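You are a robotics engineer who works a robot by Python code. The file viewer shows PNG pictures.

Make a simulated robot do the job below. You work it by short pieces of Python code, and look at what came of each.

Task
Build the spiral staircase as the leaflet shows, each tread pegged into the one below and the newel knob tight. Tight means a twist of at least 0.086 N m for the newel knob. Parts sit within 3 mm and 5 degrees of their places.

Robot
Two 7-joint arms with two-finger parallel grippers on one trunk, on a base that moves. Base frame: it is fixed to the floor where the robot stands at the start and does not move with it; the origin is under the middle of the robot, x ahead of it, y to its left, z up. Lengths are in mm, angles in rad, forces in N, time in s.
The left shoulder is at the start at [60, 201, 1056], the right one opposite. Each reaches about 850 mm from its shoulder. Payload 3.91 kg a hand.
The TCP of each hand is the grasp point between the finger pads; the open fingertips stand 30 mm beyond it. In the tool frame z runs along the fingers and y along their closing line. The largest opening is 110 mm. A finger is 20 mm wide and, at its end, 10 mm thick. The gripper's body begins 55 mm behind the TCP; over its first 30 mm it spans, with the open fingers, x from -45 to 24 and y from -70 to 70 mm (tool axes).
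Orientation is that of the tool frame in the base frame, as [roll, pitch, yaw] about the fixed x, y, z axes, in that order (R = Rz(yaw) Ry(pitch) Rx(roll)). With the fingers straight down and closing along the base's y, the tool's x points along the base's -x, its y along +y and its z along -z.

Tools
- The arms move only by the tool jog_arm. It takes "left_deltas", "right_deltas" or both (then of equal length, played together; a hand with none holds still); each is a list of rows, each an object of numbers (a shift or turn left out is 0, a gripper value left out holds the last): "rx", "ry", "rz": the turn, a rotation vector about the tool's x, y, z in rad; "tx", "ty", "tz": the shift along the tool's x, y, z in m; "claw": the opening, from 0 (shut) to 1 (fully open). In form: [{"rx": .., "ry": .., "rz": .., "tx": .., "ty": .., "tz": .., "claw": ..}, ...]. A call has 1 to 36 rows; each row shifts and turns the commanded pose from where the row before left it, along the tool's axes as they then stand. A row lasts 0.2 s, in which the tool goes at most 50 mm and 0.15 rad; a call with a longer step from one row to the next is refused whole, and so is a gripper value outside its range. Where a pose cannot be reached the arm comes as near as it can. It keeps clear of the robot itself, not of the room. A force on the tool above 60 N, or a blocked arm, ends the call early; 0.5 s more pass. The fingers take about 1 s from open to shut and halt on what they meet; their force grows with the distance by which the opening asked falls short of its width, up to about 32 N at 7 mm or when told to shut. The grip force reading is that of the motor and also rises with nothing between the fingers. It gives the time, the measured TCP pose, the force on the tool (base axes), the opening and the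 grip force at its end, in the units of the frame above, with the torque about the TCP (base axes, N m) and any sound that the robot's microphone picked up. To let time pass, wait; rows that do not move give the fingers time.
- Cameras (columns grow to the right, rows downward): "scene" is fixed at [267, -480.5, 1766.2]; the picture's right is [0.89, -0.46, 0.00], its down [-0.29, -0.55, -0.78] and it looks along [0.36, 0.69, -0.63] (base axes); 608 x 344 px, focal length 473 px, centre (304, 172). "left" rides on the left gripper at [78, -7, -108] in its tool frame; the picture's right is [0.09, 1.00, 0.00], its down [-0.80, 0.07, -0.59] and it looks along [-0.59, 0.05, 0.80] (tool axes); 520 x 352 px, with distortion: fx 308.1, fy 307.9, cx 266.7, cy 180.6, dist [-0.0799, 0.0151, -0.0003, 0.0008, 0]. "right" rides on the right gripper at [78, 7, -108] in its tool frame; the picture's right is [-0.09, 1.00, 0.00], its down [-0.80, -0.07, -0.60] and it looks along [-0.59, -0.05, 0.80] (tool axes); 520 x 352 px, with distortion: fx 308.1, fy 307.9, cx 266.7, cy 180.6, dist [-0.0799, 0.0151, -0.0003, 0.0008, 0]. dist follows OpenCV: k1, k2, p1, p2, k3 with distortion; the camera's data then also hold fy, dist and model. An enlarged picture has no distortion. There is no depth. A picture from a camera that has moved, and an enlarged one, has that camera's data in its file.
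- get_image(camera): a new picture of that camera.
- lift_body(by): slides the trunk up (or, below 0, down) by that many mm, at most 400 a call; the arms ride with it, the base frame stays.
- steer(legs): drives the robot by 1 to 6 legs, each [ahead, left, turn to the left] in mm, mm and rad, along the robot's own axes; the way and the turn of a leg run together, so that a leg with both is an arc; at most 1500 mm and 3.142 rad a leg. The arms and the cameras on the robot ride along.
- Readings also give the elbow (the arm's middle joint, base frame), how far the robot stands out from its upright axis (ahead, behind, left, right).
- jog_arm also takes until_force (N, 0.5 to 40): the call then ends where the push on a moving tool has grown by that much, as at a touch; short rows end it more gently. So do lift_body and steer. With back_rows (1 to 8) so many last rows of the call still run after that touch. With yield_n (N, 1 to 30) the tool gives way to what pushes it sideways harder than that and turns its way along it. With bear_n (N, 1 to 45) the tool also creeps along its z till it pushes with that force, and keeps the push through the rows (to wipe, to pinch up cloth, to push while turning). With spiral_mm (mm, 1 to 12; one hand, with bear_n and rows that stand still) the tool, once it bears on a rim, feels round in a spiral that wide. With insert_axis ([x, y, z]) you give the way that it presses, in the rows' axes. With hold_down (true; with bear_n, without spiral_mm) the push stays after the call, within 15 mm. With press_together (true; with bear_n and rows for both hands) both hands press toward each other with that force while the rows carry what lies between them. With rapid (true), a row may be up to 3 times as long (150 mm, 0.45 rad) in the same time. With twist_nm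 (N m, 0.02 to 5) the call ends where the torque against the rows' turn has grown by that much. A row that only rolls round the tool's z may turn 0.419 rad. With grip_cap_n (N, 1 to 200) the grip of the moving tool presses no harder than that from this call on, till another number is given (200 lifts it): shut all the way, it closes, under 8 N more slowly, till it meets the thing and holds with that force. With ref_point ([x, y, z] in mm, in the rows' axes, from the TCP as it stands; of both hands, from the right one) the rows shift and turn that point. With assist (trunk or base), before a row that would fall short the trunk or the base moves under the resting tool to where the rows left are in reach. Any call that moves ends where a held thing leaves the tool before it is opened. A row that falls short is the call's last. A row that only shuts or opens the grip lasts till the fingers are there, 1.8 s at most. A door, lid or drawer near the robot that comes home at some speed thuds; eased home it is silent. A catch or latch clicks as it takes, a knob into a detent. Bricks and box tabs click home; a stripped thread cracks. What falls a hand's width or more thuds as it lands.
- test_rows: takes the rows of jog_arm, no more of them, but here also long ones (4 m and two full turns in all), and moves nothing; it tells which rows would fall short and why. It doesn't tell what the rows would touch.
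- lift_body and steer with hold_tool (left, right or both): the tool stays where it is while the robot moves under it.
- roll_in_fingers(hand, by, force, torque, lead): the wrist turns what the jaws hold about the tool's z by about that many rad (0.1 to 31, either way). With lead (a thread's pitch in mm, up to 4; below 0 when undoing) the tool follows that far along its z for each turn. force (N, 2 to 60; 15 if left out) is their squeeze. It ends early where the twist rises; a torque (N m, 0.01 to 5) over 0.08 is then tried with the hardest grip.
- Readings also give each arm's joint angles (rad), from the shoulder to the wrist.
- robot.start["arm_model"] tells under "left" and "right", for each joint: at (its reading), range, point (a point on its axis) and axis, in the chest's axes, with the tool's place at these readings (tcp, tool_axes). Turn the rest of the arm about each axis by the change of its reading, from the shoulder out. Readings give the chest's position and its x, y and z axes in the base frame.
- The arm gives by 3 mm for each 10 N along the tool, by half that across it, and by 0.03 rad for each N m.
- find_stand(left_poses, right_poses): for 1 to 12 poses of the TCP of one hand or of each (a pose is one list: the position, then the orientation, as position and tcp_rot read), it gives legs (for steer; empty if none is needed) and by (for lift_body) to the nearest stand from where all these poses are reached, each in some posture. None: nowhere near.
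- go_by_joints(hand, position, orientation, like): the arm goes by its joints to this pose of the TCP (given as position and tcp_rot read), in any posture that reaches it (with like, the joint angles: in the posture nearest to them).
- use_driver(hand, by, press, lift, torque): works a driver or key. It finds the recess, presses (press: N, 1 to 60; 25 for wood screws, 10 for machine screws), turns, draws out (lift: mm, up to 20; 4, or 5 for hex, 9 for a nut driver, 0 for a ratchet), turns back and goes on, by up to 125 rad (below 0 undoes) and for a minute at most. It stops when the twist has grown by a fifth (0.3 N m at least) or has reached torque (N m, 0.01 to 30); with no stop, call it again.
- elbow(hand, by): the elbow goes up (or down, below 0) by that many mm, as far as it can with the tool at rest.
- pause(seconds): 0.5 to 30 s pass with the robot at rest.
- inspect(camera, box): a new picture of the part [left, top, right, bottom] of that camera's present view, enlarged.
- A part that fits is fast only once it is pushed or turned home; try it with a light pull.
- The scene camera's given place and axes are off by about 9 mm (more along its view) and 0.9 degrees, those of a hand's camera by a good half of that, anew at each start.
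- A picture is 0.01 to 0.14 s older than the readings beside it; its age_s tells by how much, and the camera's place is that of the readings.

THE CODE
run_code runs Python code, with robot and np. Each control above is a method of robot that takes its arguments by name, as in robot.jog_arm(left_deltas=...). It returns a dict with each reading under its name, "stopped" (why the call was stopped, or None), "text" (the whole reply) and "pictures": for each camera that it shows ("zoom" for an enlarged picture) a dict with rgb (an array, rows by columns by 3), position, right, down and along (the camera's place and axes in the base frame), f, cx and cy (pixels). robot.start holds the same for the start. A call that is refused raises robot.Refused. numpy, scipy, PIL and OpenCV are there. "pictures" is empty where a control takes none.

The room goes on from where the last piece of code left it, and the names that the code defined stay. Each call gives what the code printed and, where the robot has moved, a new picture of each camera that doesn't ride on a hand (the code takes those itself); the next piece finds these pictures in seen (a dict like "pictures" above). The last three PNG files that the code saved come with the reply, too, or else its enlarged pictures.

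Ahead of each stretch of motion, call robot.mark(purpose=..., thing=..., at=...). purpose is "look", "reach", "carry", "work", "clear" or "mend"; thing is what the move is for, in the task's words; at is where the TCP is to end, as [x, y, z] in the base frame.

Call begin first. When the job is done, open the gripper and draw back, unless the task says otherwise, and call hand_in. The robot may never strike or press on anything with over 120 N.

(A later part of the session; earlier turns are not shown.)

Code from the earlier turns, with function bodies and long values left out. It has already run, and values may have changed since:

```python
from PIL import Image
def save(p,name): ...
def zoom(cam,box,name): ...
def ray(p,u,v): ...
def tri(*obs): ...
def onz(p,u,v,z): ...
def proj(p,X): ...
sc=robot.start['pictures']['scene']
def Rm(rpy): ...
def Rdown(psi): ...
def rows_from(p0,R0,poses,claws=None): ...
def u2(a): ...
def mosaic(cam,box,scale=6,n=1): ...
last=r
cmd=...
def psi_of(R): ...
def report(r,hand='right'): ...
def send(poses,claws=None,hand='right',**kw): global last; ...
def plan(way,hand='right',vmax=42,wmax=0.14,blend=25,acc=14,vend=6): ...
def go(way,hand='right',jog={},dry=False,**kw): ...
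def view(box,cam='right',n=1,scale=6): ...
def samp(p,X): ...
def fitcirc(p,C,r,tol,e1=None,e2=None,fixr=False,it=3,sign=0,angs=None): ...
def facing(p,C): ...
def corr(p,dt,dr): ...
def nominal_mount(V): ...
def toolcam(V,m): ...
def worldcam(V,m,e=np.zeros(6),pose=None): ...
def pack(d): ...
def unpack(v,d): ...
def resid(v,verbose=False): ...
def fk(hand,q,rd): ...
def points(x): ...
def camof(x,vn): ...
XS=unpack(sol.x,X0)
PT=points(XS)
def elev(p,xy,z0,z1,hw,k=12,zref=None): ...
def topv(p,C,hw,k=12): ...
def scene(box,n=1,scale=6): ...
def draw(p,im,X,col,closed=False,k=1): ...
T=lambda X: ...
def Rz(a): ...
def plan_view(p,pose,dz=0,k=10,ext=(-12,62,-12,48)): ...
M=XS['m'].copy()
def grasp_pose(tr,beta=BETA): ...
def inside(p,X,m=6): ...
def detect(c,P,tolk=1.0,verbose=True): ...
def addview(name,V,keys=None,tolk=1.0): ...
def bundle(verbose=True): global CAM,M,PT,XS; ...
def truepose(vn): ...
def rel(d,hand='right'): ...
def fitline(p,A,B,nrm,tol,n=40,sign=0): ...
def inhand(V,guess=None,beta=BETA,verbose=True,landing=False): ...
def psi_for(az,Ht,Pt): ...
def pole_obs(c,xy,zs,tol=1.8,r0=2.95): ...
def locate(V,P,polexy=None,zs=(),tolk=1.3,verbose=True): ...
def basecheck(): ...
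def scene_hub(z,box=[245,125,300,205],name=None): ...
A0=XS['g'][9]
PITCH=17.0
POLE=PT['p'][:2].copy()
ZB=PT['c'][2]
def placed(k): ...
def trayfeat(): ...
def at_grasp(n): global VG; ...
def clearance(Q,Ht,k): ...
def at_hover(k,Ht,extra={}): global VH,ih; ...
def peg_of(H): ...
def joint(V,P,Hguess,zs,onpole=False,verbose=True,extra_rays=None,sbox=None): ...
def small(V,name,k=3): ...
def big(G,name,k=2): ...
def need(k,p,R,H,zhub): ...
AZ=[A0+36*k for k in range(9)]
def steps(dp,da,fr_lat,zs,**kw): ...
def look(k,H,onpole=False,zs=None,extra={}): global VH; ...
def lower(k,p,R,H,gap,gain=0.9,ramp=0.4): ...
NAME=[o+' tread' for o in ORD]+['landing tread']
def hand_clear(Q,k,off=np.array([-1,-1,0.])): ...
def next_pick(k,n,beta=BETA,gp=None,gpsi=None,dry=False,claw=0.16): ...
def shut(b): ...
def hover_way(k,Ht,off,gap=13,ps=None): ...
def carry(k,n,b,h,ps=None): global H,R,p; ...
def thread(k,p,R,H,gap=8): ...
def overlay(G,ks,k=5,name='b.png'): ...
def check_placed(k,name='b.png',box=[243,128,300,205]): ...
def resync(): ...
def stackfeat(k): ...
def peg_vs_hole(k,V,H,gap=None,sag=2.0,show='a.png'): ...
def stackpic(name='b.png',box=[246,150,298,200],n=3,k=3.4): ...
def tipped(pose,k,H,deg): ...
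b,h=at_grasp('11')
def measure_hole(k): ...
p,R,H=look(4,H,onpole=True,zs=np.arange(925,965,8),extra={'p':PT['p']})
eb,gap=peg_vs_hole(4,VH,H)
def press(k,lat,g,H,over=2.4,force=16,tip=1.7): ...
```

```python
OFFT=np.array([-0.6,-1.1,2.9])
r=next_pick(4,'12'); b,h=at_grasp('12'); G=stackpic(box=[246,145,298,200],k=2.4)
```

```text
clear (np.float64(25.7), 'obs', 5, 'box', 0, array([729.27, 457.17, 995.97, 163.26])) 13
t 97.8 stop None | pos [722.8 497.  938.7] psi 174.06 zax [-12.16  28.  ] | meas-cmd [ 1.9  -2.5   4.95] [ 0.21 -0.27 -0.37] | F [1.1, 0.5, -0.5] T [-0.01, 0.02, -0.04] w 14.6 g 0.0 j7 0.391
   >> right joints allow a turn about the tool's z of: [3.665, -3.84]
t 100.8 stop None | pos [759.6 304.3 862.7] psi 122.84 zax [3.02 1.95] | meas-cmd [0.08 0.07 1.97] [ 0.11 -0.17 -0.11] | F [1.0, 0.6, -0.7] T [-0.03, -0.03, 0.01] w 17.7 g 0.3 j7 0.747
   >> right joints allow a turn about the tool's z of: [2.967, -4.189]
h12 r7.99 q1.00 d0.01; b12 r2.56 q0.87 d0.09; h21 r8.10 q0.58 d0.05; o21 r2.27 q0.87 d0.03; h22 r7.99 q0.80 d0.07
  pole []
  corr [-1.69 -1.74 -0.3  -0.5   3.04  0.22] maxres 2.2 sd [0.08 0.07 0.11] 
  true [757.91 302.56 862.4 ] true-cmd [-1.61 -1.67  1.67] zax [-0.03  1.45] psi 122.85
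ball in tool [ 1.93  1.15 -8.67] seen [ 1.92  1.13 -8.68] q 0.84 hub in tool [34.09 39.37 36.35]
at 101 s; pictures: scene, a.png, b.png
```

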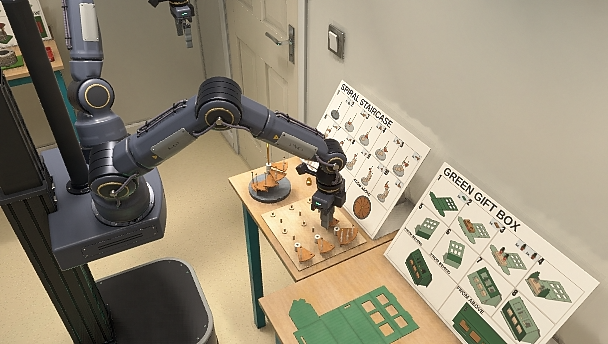

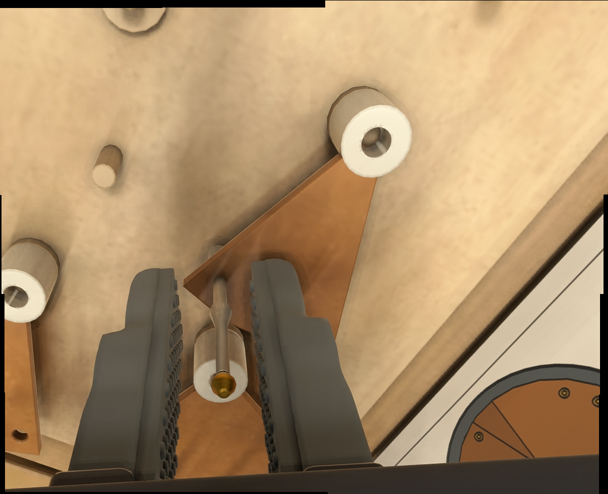

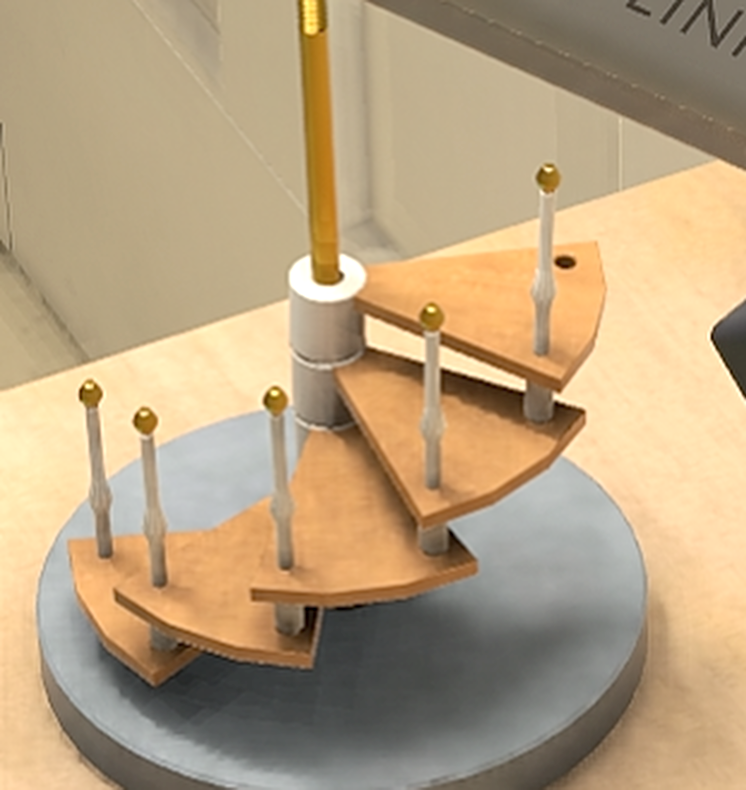

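```python
OFFH=np.array([-0.5,-1.2,2.4])
carry(5,'12',b,h); measure_hole(5); small(VH,'a.png',3)
```

```text
t 101.9 stop None | pos [760.4 303.9 864.1] psi 122.73 zax [-2.96  1.66] | meas-cmd [ 0.34 -0.68  3.37] [ 0.09  0.17 -0.22] | F [-0.2, 0.6, -0.3] T [0.04, 0.01, 0.0] w 2.6 g 31.4 j7 0.749
   >> right joints allow a turn about the tool's z of: [2.967, -4.189]
hub in tool [34.2  37.43 36.35] r 7.96 q 1.00
tread clear (np.float64(13.9), 0, array([ 738.89,  526.38, 1042.64,  209.96])) hand clear (np.float64(46.9), 'obs', 0, 'box', 0, array([ 738.89,  526.38, 1042.64,  209.96]))
t 106.0 stop None | pos [ 737.7  525.9 1046.5] psi 210.00 zax [1.3  3.75] | meas-cmd [-1.19 -0.48  3.86] [ 0.21 -0.07  0.04] | F [0.3, 0.4, 0.1] T [-0.02, 0.01, -0.01] w 2.5 g 32.3 j7 -0.168
   >> right joints allow a turn about the tool's z of: [4.189, -3.142]
feat ['hS4'] pole 4 scene q 0.97 r 8.17 res [-0.07  0.07  0.06] maxres 1.4
  H [34.44 37.17 36.64] zsize 36.60 q 1.00 corr [ 0.16 -0.24 -1.04  0.62  0.04  0.1 ] true-cmd [-1.03 -0.72  2.82] zax [1.26 4.37] psi 210.01
hub bottom - pole top [-0.55  0.33 13.13] | peg tip - hole [-0.38  0.75 88.28]
hole below: r 1.81 q 0.72 radius 49.81 az off 0.98
  with scene: r 2.29 q 0.94 off nominal [ 0.26  0.83 -1.98] [0.18 0.18]
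at 106 s; pictures: scene, b.png, a.png
```

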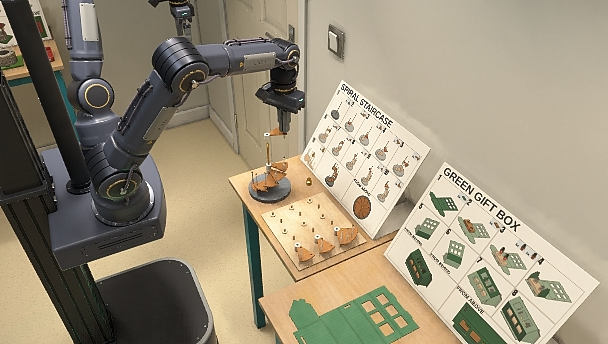

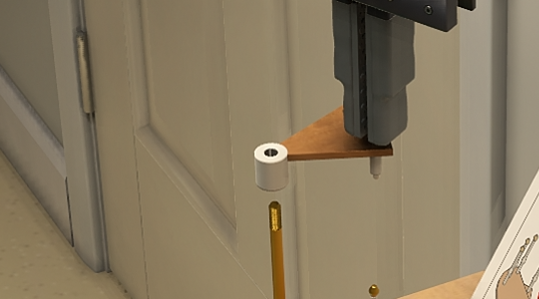

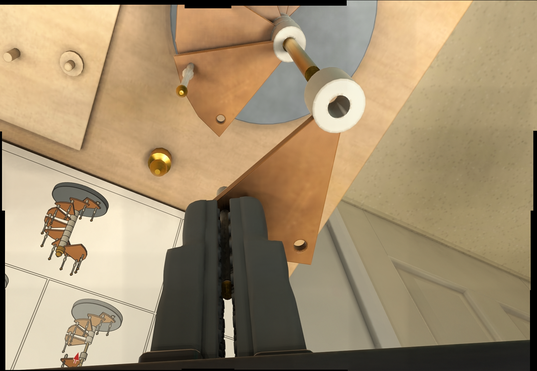

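```python
VK3=VH; AZ[5]=A0+36*5+0.7
ZOFF=VH['true'][0][2]-VH['cmd'][0][2]
r=thread(5,p,R,H)
p,R,H=look(5,H,onpole=True,zs=np.arange(940,965,6),extra={'p':PT['p']})
eb,gap=peg_vs_hole(5,VH,H)
```

```text
need [  0.61  -0.12 -83.29] 0.2036849594769592
t 110.1 stop None | pos [738.  527.5 962.5] psi 209.83 zax [-1.42  4.48] | meas-cmd [-1.22  1.18  3.14] [ 0.26  0.08 -0.13] | F [-1.7, 1.5, 2.0] T [0.07, 0.08, -0.05] w 2.6 g 32.2 j7 -0.136
   >> right joints allow a turn about the tool's z of: [4.189, -3.142]
feat ['p'] pole 5 scene q 0.76 r 8.09 res [0.12 0.04 0.11] maxres 1.7
  H [35.46 35.82 36.45] zsize 36.14 q 0.83 corr [ 1.13 -1.07 -1.57  2.94  1.33  0.32] true-cmd [-0.09  0.11  1.57] zax [-2.75  7.42] psi 209.85
hub bottom - pole top [  0.34  -0.28 -70.98] | peg tip - hole [0.85 1.32 3.93]
gap 8.1 hole rim [ 0.71 -0.79 64.01] q 0.50 bore [ 0.77 -0.59 64.66] q 0.55 peg - hole (tool) [0.   0.49] (base) [-0.24  0.42] radial -0.36 tangential 0.33
at 110 s; pictures: scene, b.png, a.png
```

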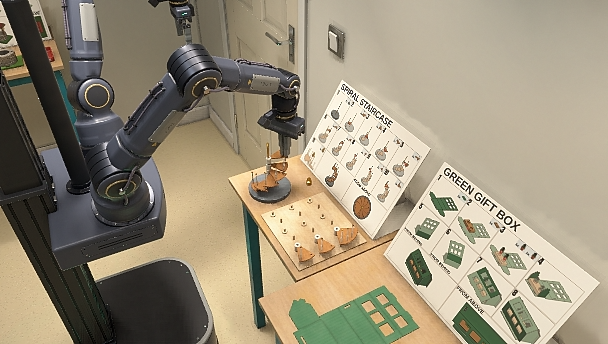

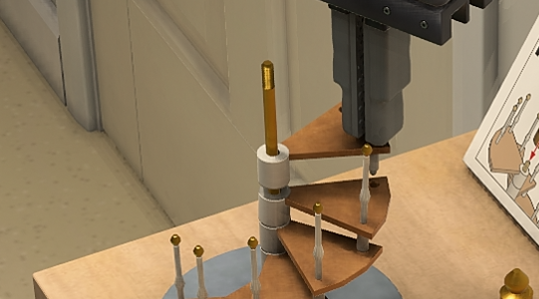

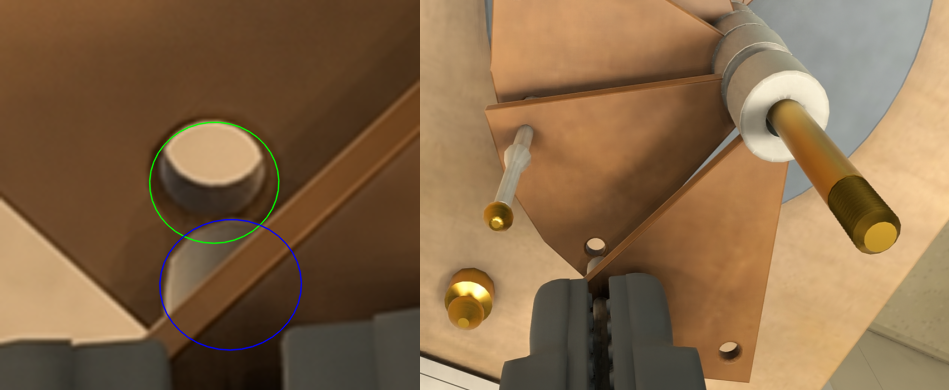

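```python
VK4=VH
r,V=press(5,np.array([-0.45,-0.5]),7.4,H,over=2.6); G=stackpic(box=[255,145,300,185],k=3.6)
```

```text
t 111.9 stop None | pos [740.4 524.9 951.6] psi 209.71 zax [-31.41  12.69] | meas-cmd [ 0.38 -0.51  3.75] [ 0.19  0.19 -0.27] | F [0.9, -0.2, 6.8] T [0.11, 0.2, -0.04] w 2.5 g 32.4 j7 -0.148
   >> right joints allow a turn about the tool's z of: [4.189, -3.142]
hub top by TCP reading, over its place: -0.68
hub in tool [34.04 37.15 36.45] was [35.46 35.82 36.45] r 8.01
at 112 s; pictures: scene, a.png, b.png
```

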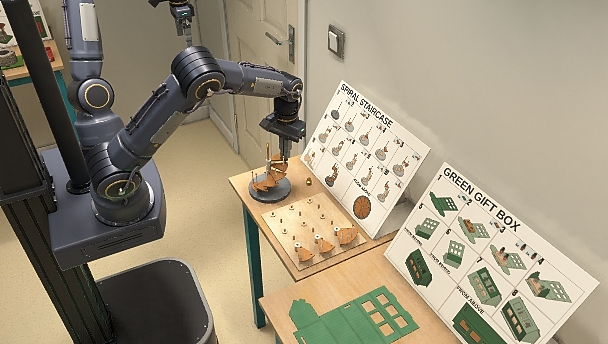

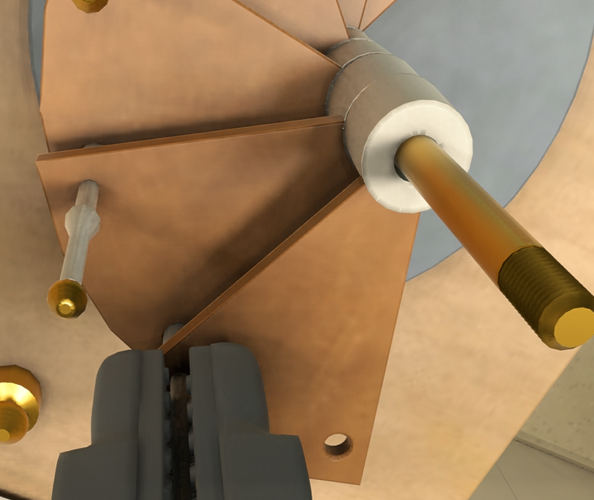

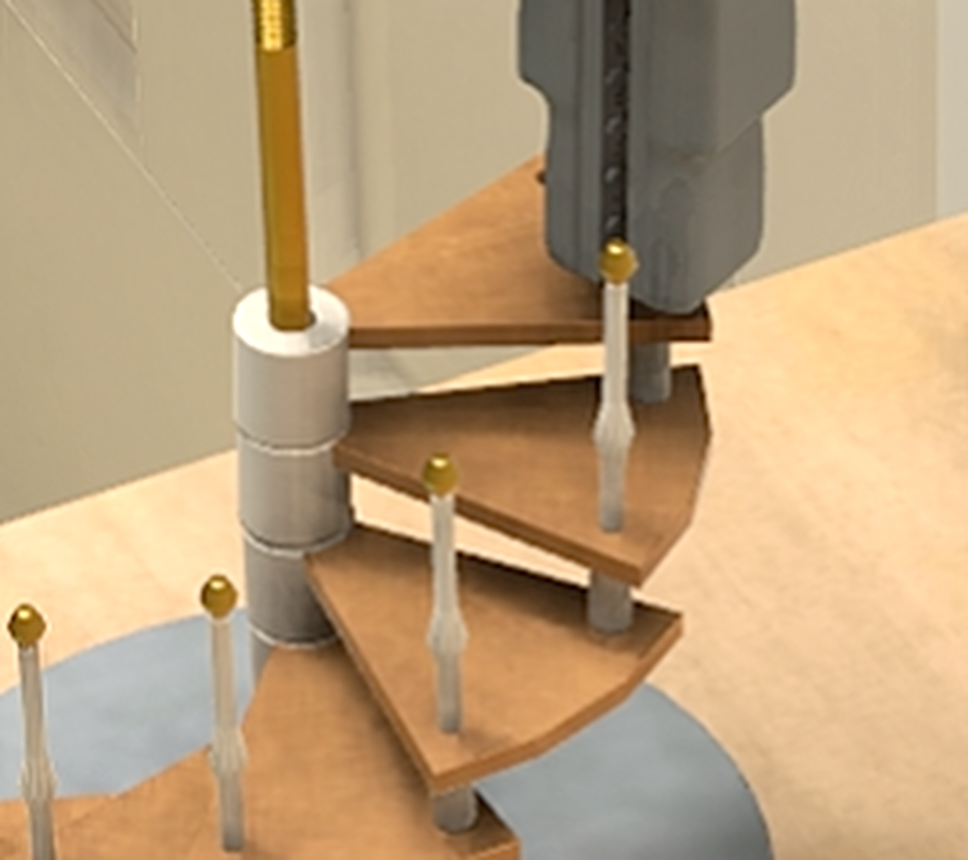

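```python
OFFT=np.array([-1.3,-1.9,2.2])
next_pick(5,'20',dry=True)
r=next_pick(5,'20'); b,h=at_grasp('20'); G=stackpic(box=[246,140,298,200],k=2.4)
```

```text
clear (np.float64(20.6), 'obs', 6, 'box', 0, array([ 728.38,  491.45, 1013.72,  200.06])) 18
[[ 740.02  525.41  957.2   209.96    0.02]
 [ 740.02  525.41  979.93  209.96    0.08]
 [ 737.38  517.73 1012.73  207.72    0.16]
 [ 728.38  491.45 1013.72  200.06    0.16]
 [ 719.37  465.17 1013.08  192.4     0.16]
 [ 710.36  438.88 1012.44  184.74    0.16]
 [ 701.35  412.6  1011.8   177.08    0.16]
 [ 692.35  386.32 1011.14  169.42    0.16]
 [ 683.34  360.04 1007.27  161.76    0.16]
 [ 674.33  333.76  997.46  154.1     0.16]
 [ 665.33  307.48  984.92  146.44    0.16]
 [ 656.32  281.2   972.38  138.78    0.16]
 [ 647.31  254.91  959.84  131.12    0.16]
 [ 639.07  230.86  936.54  124.11    0.16]
 [ 637.68  226.81  902.11  122.93    0.16]
 [ 637.68  226.81  877.85  122.93    0.16]
 [ 637.68  226.81  864.29  122.93    0.16]
 [ 637.68  226.81  861.43  122.93    0.16]]
clear (np.float64(20.6), 'obs', 6, 'box', 0, array([ 728.38,  491.45, 1013.72,  200.06])) 18
t 113.3 stop None | pos [740.9 524.9 951.5] psi 209.66 zax [-31.16   8.26] | meas-cmd [ 0.88 -0.51  3.65] [-0.07  0.17 -0.32] | F [-0.2, -0.1, -1.0] T [-0.03, 0.03, 0.0] w 14.5 g 0.0 j7 -0.147
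   >> right joints allow a turn about the tool's z of: [4.189, -3.142]
t 117.2 stop None | pos [636.3 226.7 861.7] psi 122.90 zax [1.44 8.08] | meas-cmd [-1.38 -0.11  0.27] [ 0.46 -0.08 -0.03] | F [0.4, 0.1, 0.1] T [-0.01, -0.01, 0.01] w 17.7 g 0.0 j7 0.476
   >> right joints allow a turn about the tool's z of: [3.316, -4.014]
h20 r7.99 q1.00 d0.03; b20 r2.55 q0.79 d0.05; h21 r8.01 q0.82 d0.03; o21 r2.27 q0.98 d0.08
  pole []
  corr [-0.36 -1.66  0.22 -1.59  1.82 -1.08] maxres 2.1 sd [0.1  0.11 0.23] 
  true [635.94 225.04 861.92] true-cmd [-1.74 -1.78  0.49] zax [-0.38  6.49] psi 122.84
ball in tool [ 1.7   0.32 -9.15] seen [ 1.74  0.29 -9.12] q 0.78 hub in tool [33.66 38.43 36.11]
at 117 s; pictures: scene, a.png, b.png
```

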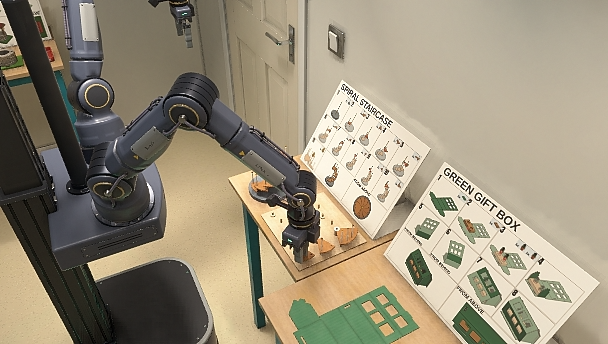

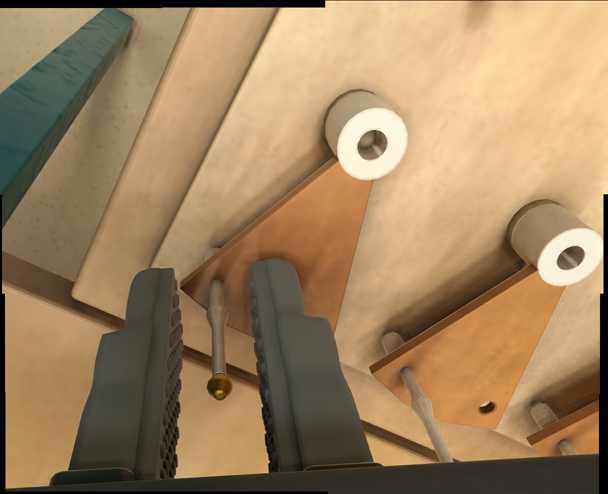

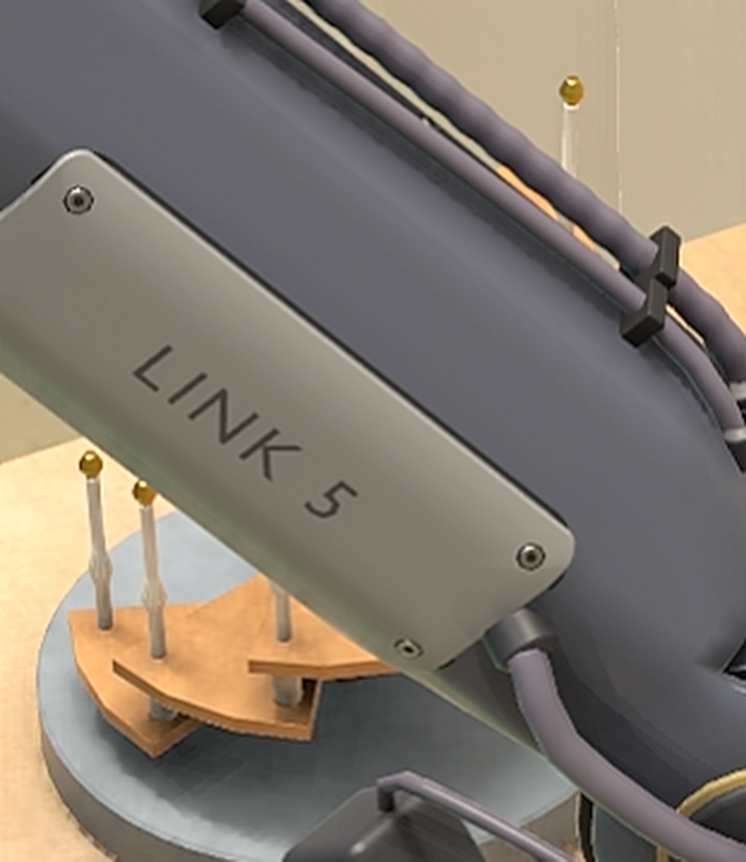

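```python
OFFH=np.array([-0.8,-0.6,2.2]); AZ[6]=A0+36*6+0.5
carry(6,'20',b,h); AZs=AZ[6]; measure_hole(6); small(VH,'a.png',3); G=stackpic(box=[246,135,298,200],k=2.2)
```

```text
t 118.0 stop None | pos [636.4 227.1 862.1] psi 122.90 zax [1.44 8.08] | meas-cmd [-1.28  0.29  0.67] [ 0.46 -0.08 -0.03] | F [0.1, -0.3, 0.3] T [-0.03, -0.01, 0.01] w 2.8 g 32.2 j7 0.476
   >> right joints allow a turn about the tool's z of: [3.316, -4.014]
hub in tool [33.56 37.8  36.11] r 7.97 q 1.00
tread clear (np.float64(13.9), 0, array([ 738.74,  557.35, 1042.6 ,  247.11])) hand clear (np.float64(46.9), 'obs', 0, 'box', 0, array([ 738.74,  557.35, 1042.6 ,  247.11]))
t 123.0 stop None | pos [ 738.   557.7 1044.6] psi 246.90 zax [0.89 6.14] | meas-cmd [-0.74  0.35  2.  ] [ 0.35 -0.05 -0.21] | F [0.0, 0.2, -0.1] T [-0.03, -0.02, 0.0] w 2.8 g 31.9 j7 -0.712
   >> right joints allow a turn about the tool's z of: [4.712, -2.443]
feat ['hS5'] pole 2 scene q 0.98 r 8.16 res [0.01 0.07 0.09] maxres 0.9
  H [33.83 37.56 36.3 ] zsize 36.26 q 1.00 corr [ 0.07 -0.05 -0.43 -0.73 -0.49  0.05] true-cmd [-0.68  0.31  1.57] zax [1.38 5.41] psi 246.90
hub bottom - pole top [ 0.26  1.03 12.02] | peg tip - hole [ 0.23  1.24 70.32]
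hole below: r 1.81 q 0.68 radius 49.73 az off 0.64
  with scene: r 2.50 q 0.84 off nominal [-0.29  0.16 -1.37] [0.25 0.25]
at 123 s; pictures: scene, a.png, b.png
```

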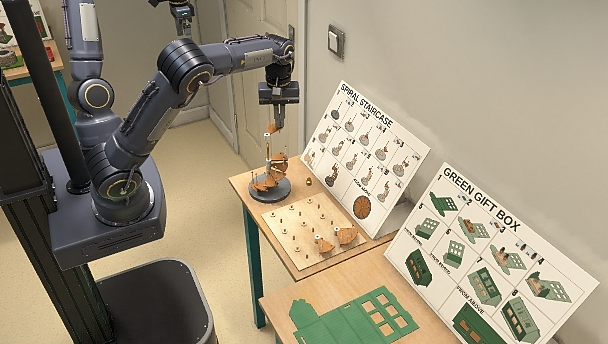

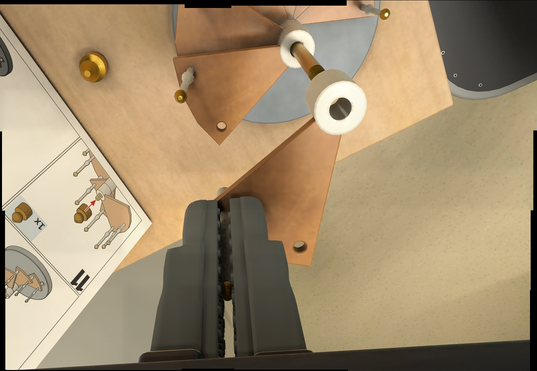

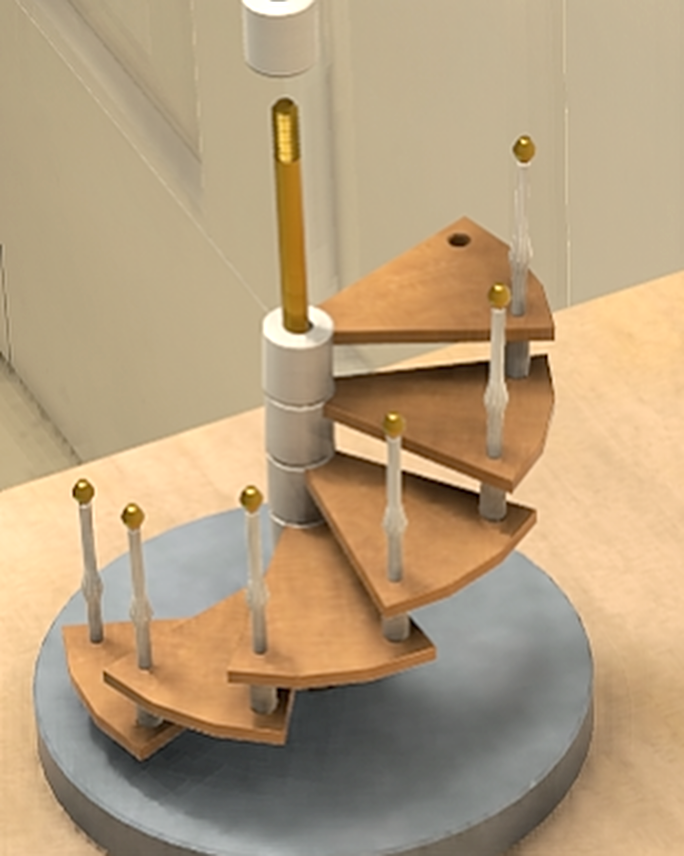

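```python
VK5=VH; ZOFF=VH['true'][0][2]-VH['cmd'][0][2]
r=thread(6,p+[0,0.2,0],R,H)
p,R,H=look(6,H,onpole=True,zs=np.arange(950,965,4),extra={'p':PT['p']})
g1=(p+R@H)[2]-ZB-PITCH*7; print('gap by fit',g1)
eb,gap=peg_vs_hole(6,VH,H,gap=g1)
```

```text
need [ -0.19  -1.36 -65.17] -0.22111385772859649
t 126.7 stop None | pos [738.5 556.4 976.9] psi 246.90 zax [0.89 6.14] | meas-cmd [-0.11  0.06 -0.53] [ 0.35 -0.05 -0.21] | F [-0.5, 1.2, -0.9] T [0.0, 0.03, -0.03] w 2.8 g 32.1 j7 -0.684
   >> right joints allow a turn about the tool's z of: [4.712, -2.618]
feat ['p'] pole 4 scene q 0.77 r 8.16 res [ 0.23 -0.04  0.06] maxres 1.2
  H [34.42 36.98 36.33] zsize 36.36 q 0.86 corr [-0.71  0.64 -0.41  2.28  1.27 -0.42] true-cmd [-0.81  0.7  -0.94] zax [-0.38  8.42] psi 246.87
hub bottom - pole top [  0.18  -0.17 -55.66] | peg tip - hole [-0.12  0.85  2.61]
gap by fit 5.493277613503437
gap 5.5 hole rim [ 1.15 -0.9  61.29] q 0.43 bore [ 1.51 -0.81 61.94] q 0.60 peg - hole (tool) [-0.38  0.65] (base) [-0.45  0.61] radial -0.25 tangential 0.71
at 127 s; pictures: scene, b.png, a.png
```

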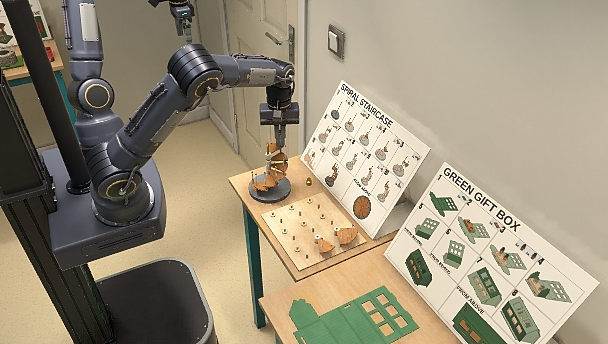

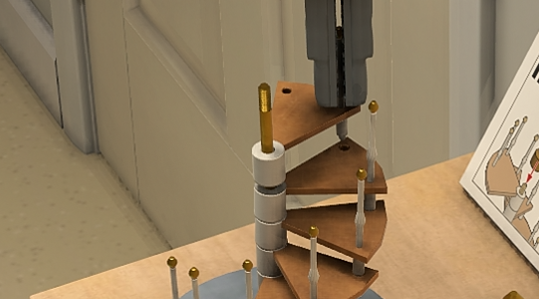

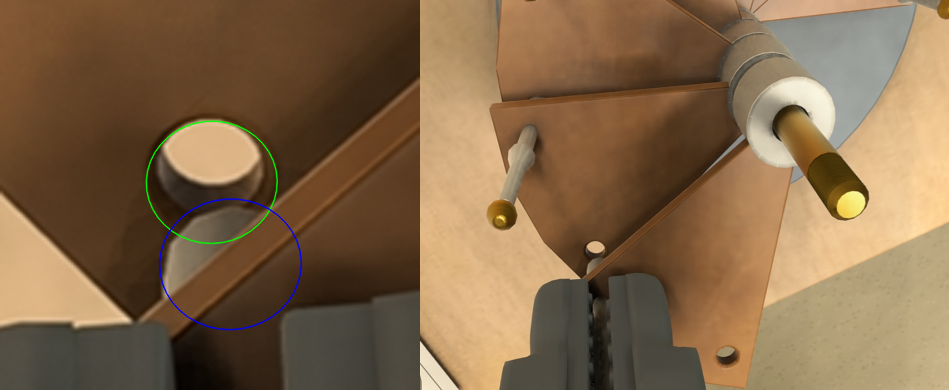

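```python
VK6=VH
r,V=press(6,np.array([0.2,-0.55]),5.5,H,over=2.4); G=stackpic(box=[252,138,297,178],k=3.6)
```

```text
t 128.5 stop None | pos [740.4 554.8 970.3] psi 246.90 zax [-27.45  -6.77] | meas-cmd [ 0.35 -1.39  2.28] [ 0.12 -0.05 -0.22] | F [-0.2, 0.8, 0.3] T [0.01, 0.01, 0.0] w 2.8 g 32.8 j7 -0.691
   >> right joints allow a turn about the tool's z of: [4.712, -2.618]
hub top by TCP reading, over its place: 0.86
hub in tool [33.15 38.07 36.33] was [34.42 36.98 36.33] r 7.99
at 129 s; pictures: scene, a.png, b.png
```

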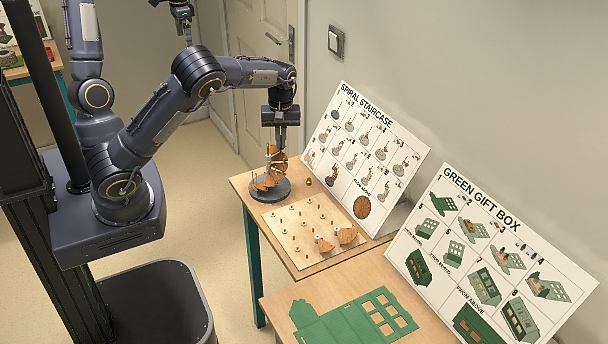

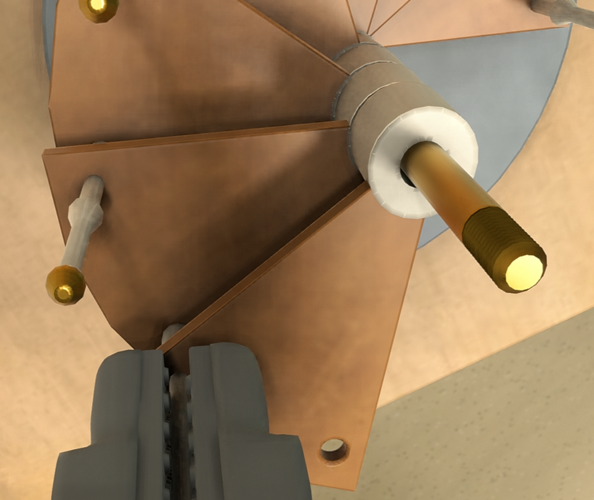

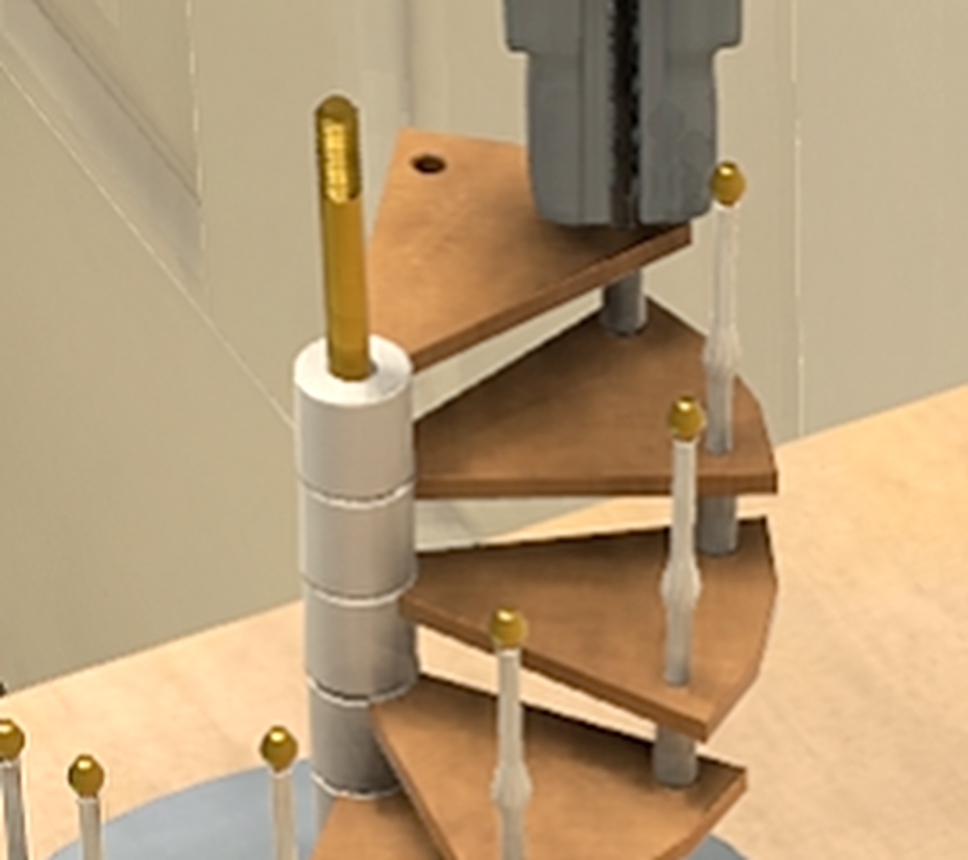

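```python
r=send([rel([0,0,-1]),rel([0,0,-2]),rel([0,0,-2])],until_force=14)
assert r['stopped'] is None
OFFT=np.array([-1.2,-1.3,1.0])
next_pick(6,'21',dry=True)
r=next_pick(6,'21'); b,h=at_grasp('21'); G=stackpic(box=[246,130,298,200],k=2.0)
```

```text
t 129.4 stop None | pos [740.1 555.9 969.4] psi 246.90 zax [-27.45  -6.77] | meas-cmd [ 0.05 -0.29  3.38] [ 0.12 -0.05 -0.22] | F [1.5, 0.1, 2.0] T [-0.02, 0.11, -0.04] w 2.8 g 32.0 j7 -0.689
   >> right joints allow a turn about the tool's z of: [4.712, -2.618]
clear (np.float64(21.8), 'obs', 7, 'box', 0, array([ 736.45,  526.89, 1030.9 ,  236.05])) 22
[[ 740.05  556.19  975.76  247.11    0.02]
 [ 740.05  556.19  999.42  247.11    0.08]
 [ 739.05  548.02 1030.91  244.02    0.16]
 [ 736.45  526.89 1030.9   236.05    0.16]
 [ 733.84  505.77 1030.43  228.08    0.16]
 [ 731.24  484.64 1029.96  220.1     0.16]
 [ 728.64  463.51 1029.5   212.13    0.16]
 [ 726.04  442.38 1029.03  204.15    0.16]
 [ 723.44  421.25 1028.56  196.18    0.16]
 [ 720.84  400.13 1028.09  188.2     0.16]
 [ 718.24  379.   1025.87  180.23    0.16]
 [ 715.64  357.87 1018.08  172.25    0.16]
 [ 713.04  336.74 1006.72  164.28    0.16]
 [ 710.44  315.61  995.32  156.3     0.16]
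 [ 707.84  294.49  983.91  148.33    0.16]
 [ 705.23  273.36  972.5   140.35    0.16]
 [ 702.63  252.23  961.09  132.38    0.16]
 [ 700.09  231.59  940.88  124.59    0.16]
 [ 699.56  227.3   904.98  122.97    0.16]
 [ 699.56  227.3   879.73  122.97    0.16]
 [ 699.56  227.3   865.61  122.97    0.16]
 [ 699.56  227.3   862.63  122.97    0.16]]
clear (np.float64(21.8), 'obs', 7, 'box', 0, array([ 736.45,  526.89, 1030.9 ,  236.05])) 22
t 130.2 stop None | pos [740.  556.5 968.3] psi 246.84 zax [-30.08  -7.79] | meas-cmd [-0.05  0.31  2.28] [ 0.06  0.1  -0.28] | F [0.7, 0.5, 0.2] T [-0.04, -0.01, -0.02] w 14.5 g 0.1 j7 -0.691
   >> right joints allow a turn about the tool's z of: [4.712, -2.618]
t 134.9 stop None | pos [697.2 227.6 864.8] psi 123.01 zax [1.34 0.87] | meas-cmd [-2.36  0.3   2.17] [ 0.05 -0.08  0.05] | F [0.2, -0.6, -0.1] T [-0.01, -0.01, 0.01] w 17.7 g 0.1 j7 0.538
   >> right joints allow a turn about the tool's z of: [3.142, -4.014]
h21 r7.99 q1.00 d0.02; b21 r2.55 q0.88 d0.05; h22 r8.07 q0.81 d0.01
  pole []
  corr [ 0.09 -1.24 -1.32 -1.61  0.51 -1.12] maxres 1.6 sd [0.11 0.13 0.27] 
  true [697.29 226.36 863.48] true-cmd [-2.27 -0.94  0.85] zax [ 0.83 -0.74] psi 122.95
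ball in tool [ 1.1   0.69 -7.59] seen [ 1.08  0.65 -7.61] q 0.83 hub in tool [33.3  38.98 37.33]
at 135 s; pictures: scene, a.png, b.png
```

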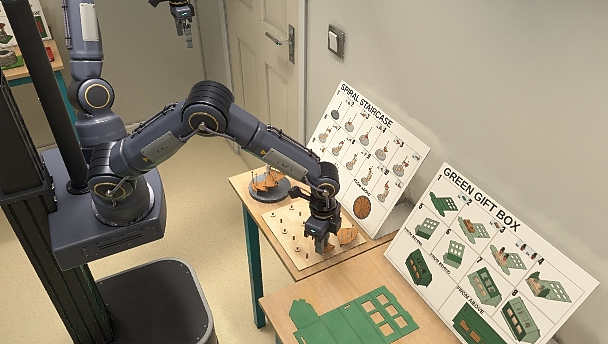

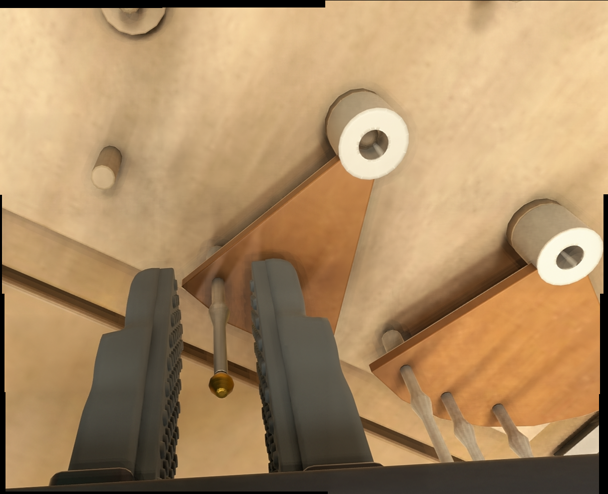

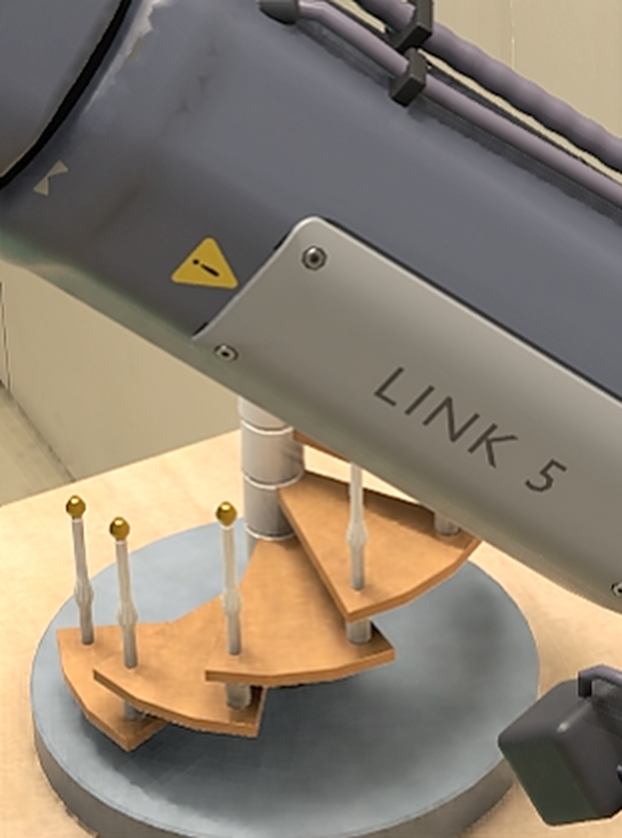

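```python
OFFH=np.array([-0.7,0.3,1.2]); AZ[7]=A0+36*7+0.4
carry(7,'21',b,h); measure_hole(7); small(VH,'a.png',3); G=stackpic(box=[246,130,298,200],k=2.2)
```

```text
t 135.9 stop None | pos [697.4 228.  865.1] psi 123.01 zax [1.34 0.87] | meas-cmd [-2.16  0.7   2.47] [ 0.05 -0.08  0.05] | F [0.2, -0.3, -0.1] T [0.04, 0.0, 0.01] w 2.6 g 32.5 j7 0.538
   >> right joints allow a turn about the tool's z of: [3.142, -4.014]
hub in tool [33.36 37.92 37.33] r 7.97 q 1.00
tread clear (np.float64(13.9), 0, array([ 720.05,  581.38, 1044.83,  283.23])) hand clear (np.float64(35.2), 'obs', 7, 'box', 1, array([ 720.05,  581.38, 1044.83,  283.23]))
t 141.7 stop None | pos [ 717.1  582.7 1047.2] psi 283.40 zax [ 0.81 -0.84] | meas-cmd [-2.95  1.32  2.37] [-0.05 -0.05  0.17] | F [-0.2, 0.4, 1.0] T [0.05, 0.0, 0.02] w 2.6 g 32.5 j7 -1.246
   >> right joints allow a turn about the tool's z of: [5.411, -1.92]
feat ['hS6'] pole 1 scene q 0.88 r 8.22 res [-0.06  0.04  0.02] maxres 1.2
  H [33.22 38.1  37.45] zsize 37.09 q 0.97 corr [-0.42 -0.77 -1.08 -0.6   0.21  0.03] true-cmd [-3.36  0.55  1.29] zax [ 0.6  -1.43] psi 283.40
hub bottom - pole top [-2.71  0.19 13.01] | peg tip - hole [-2.6   0.13 54.12]
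hole below: r 1.75 q 0.70 radius 49.61 az off -0.33
  with scene: r 2.10 q 0.88 off nominal [-0.05 -0.65 -1.34] [0.1 0.1]
at 142 s; pictures: scene, a.png, b.png
```

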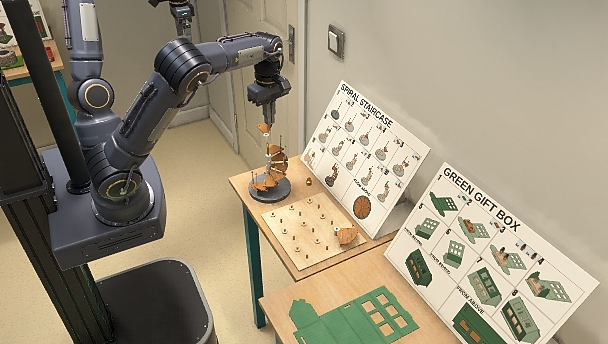

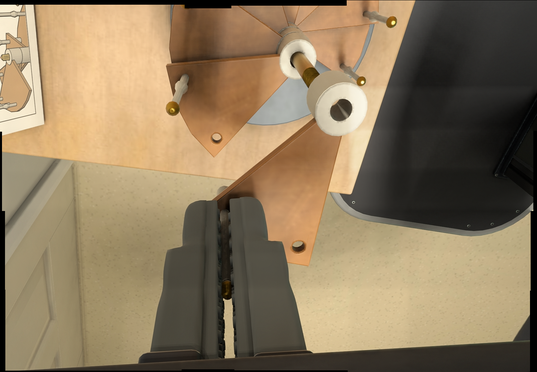

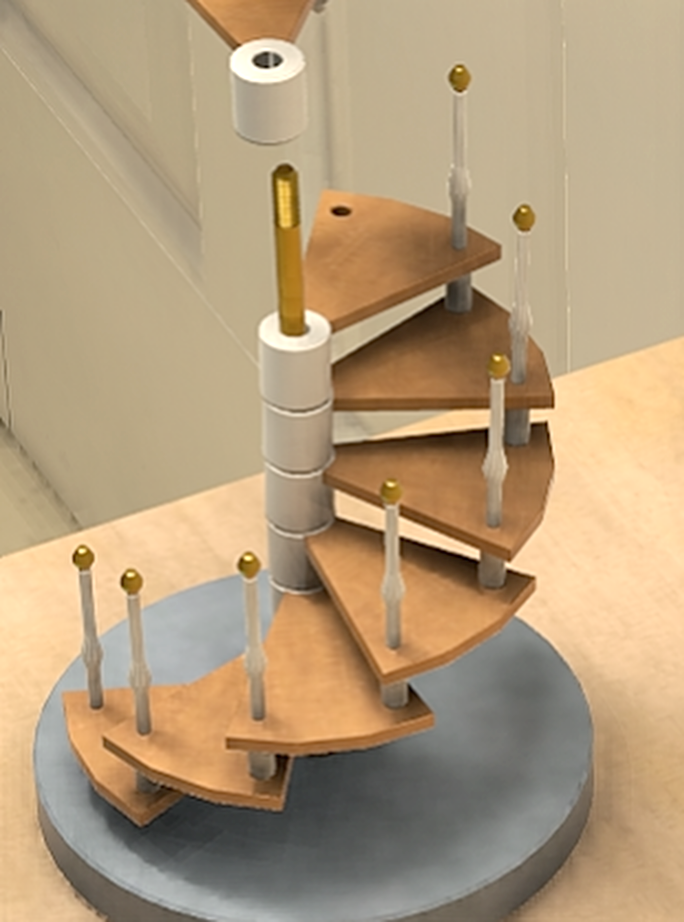

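```python
AZ[7]=A0+36*7-0.3
dp,da=need(7,p,R,H,PT['p'][2]+17+4); print(dp,da); dp[:2]*=0.85
r=steps(dp,da,[0.7,1,1],dp[2]*np.array([0.35,0.7,1]))
p,R,H=look(7,H,zs=np.array([948,951,954,957.]))
```

```text
[ 3.12 -0.49 -9.01] -0.5594033482625491
t 142.8 stop None | pos [ 721.   581.  1037.9] psi 282.94 zax [0.35 1.11] | meas-cmd [-1.7   0.03  2.08] [ 0.06 -0.02  0.27] | F [0.1, 0.2, -0.5] T [0.0, 0.01, 0.0] w 2.6 g 32.2 j7 -1.237
   >> right joints allow a turn about the tool's z of: [5.236, -1.92]
feat ['hS6'] pole 4 scene q 0.93 r 8.21 res [-0.04  0.07  0.08] maxres 1.3
  H [33.23 38.07 37.61] zsize 37.14 q 0.99 corr [-0.49  0.1  -1.07 -0.53  0.09 -0.24] true-cmd [-2.19  0.13  1.01] zax [0.26 0.58] psi 282.92
hub bottom - pole top [ 0.79 -0.3   3.48] | peg tip - hole [ 0.71 -0.2  44.67]
at 143 s; pictures: scene, a.png, b.png
```

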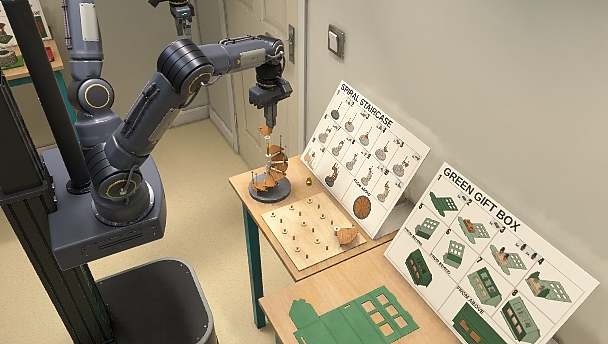

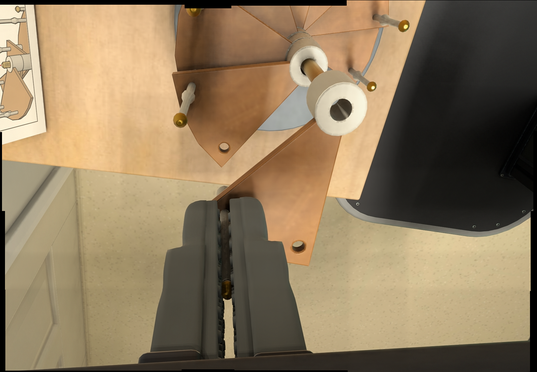

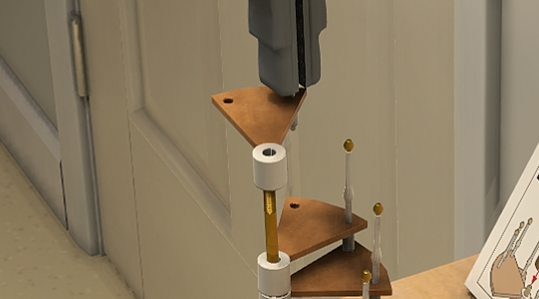

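```python
dp,da=need(7,p,R,H,ZB+PITCH*8+7.5); D=-dp[2]; zs=np.r_[2.5,5,8,11.5,15.5,np.linspace(20,D,5)]
r=steps(np.array([-0.15,0.05,0]),0,np.ones(len(zs)),-zs,until_force=4)
p,R,H=look(7,H,onpole=True,zs=np.array([964,967.]),extra={'p':PT['p']})
g1=(p+R@H)[2]-ZB-PITCH*8; print('gap by fit',g1)
eb,gap=peg_vs_hole(7,VH,H,gap=g1,sag=1.5)
```

```text
t 145.3 stop None | pos [720.6 581.9 997.8] psi 282.94 zax [2.3  1.56] | meas-cmd [-1.95  0.88  2.12] [ 0.09 -0.13  0.27] | F [-0.2, -1.1, 0.8] T [0.0, 0.02, -0.05] w 2.6 g 31.7 j7 -1.206
   >> right joints allow a turn about the tool's z of: [5.411, -2.094]
feat ['p'] pole 2 scene q 0.82 r 8.19 res [0.12 0.05 0.13] maxres 1.9
  H [32.63 38.71 37.54] zsize 37.21 q 0.84 corr [ 0.29 -0.67 -1.06 -0.15  0.91  0.35] true-cmd [-1.66  0.21  1.06] zax [1.39 1.41] psi 282.96
hub bottom - pole top [  0.5    0.3  -36.59] | peg tip - hole [ 1.2  -0.2   4.66]
gap by fit 7.562850398244791
gap 7.6 hole rim [ 2.09 -1.79 64.07] q 0.33 bore [ 2.23 -1.63 64.72] q 0.62 peg - hole (tool) [-0.99  1.51] (base) [-1.69  0.62] radial -0.53 tangential 1.73
at 145 s; pictures: scene, b.png, a.png
```

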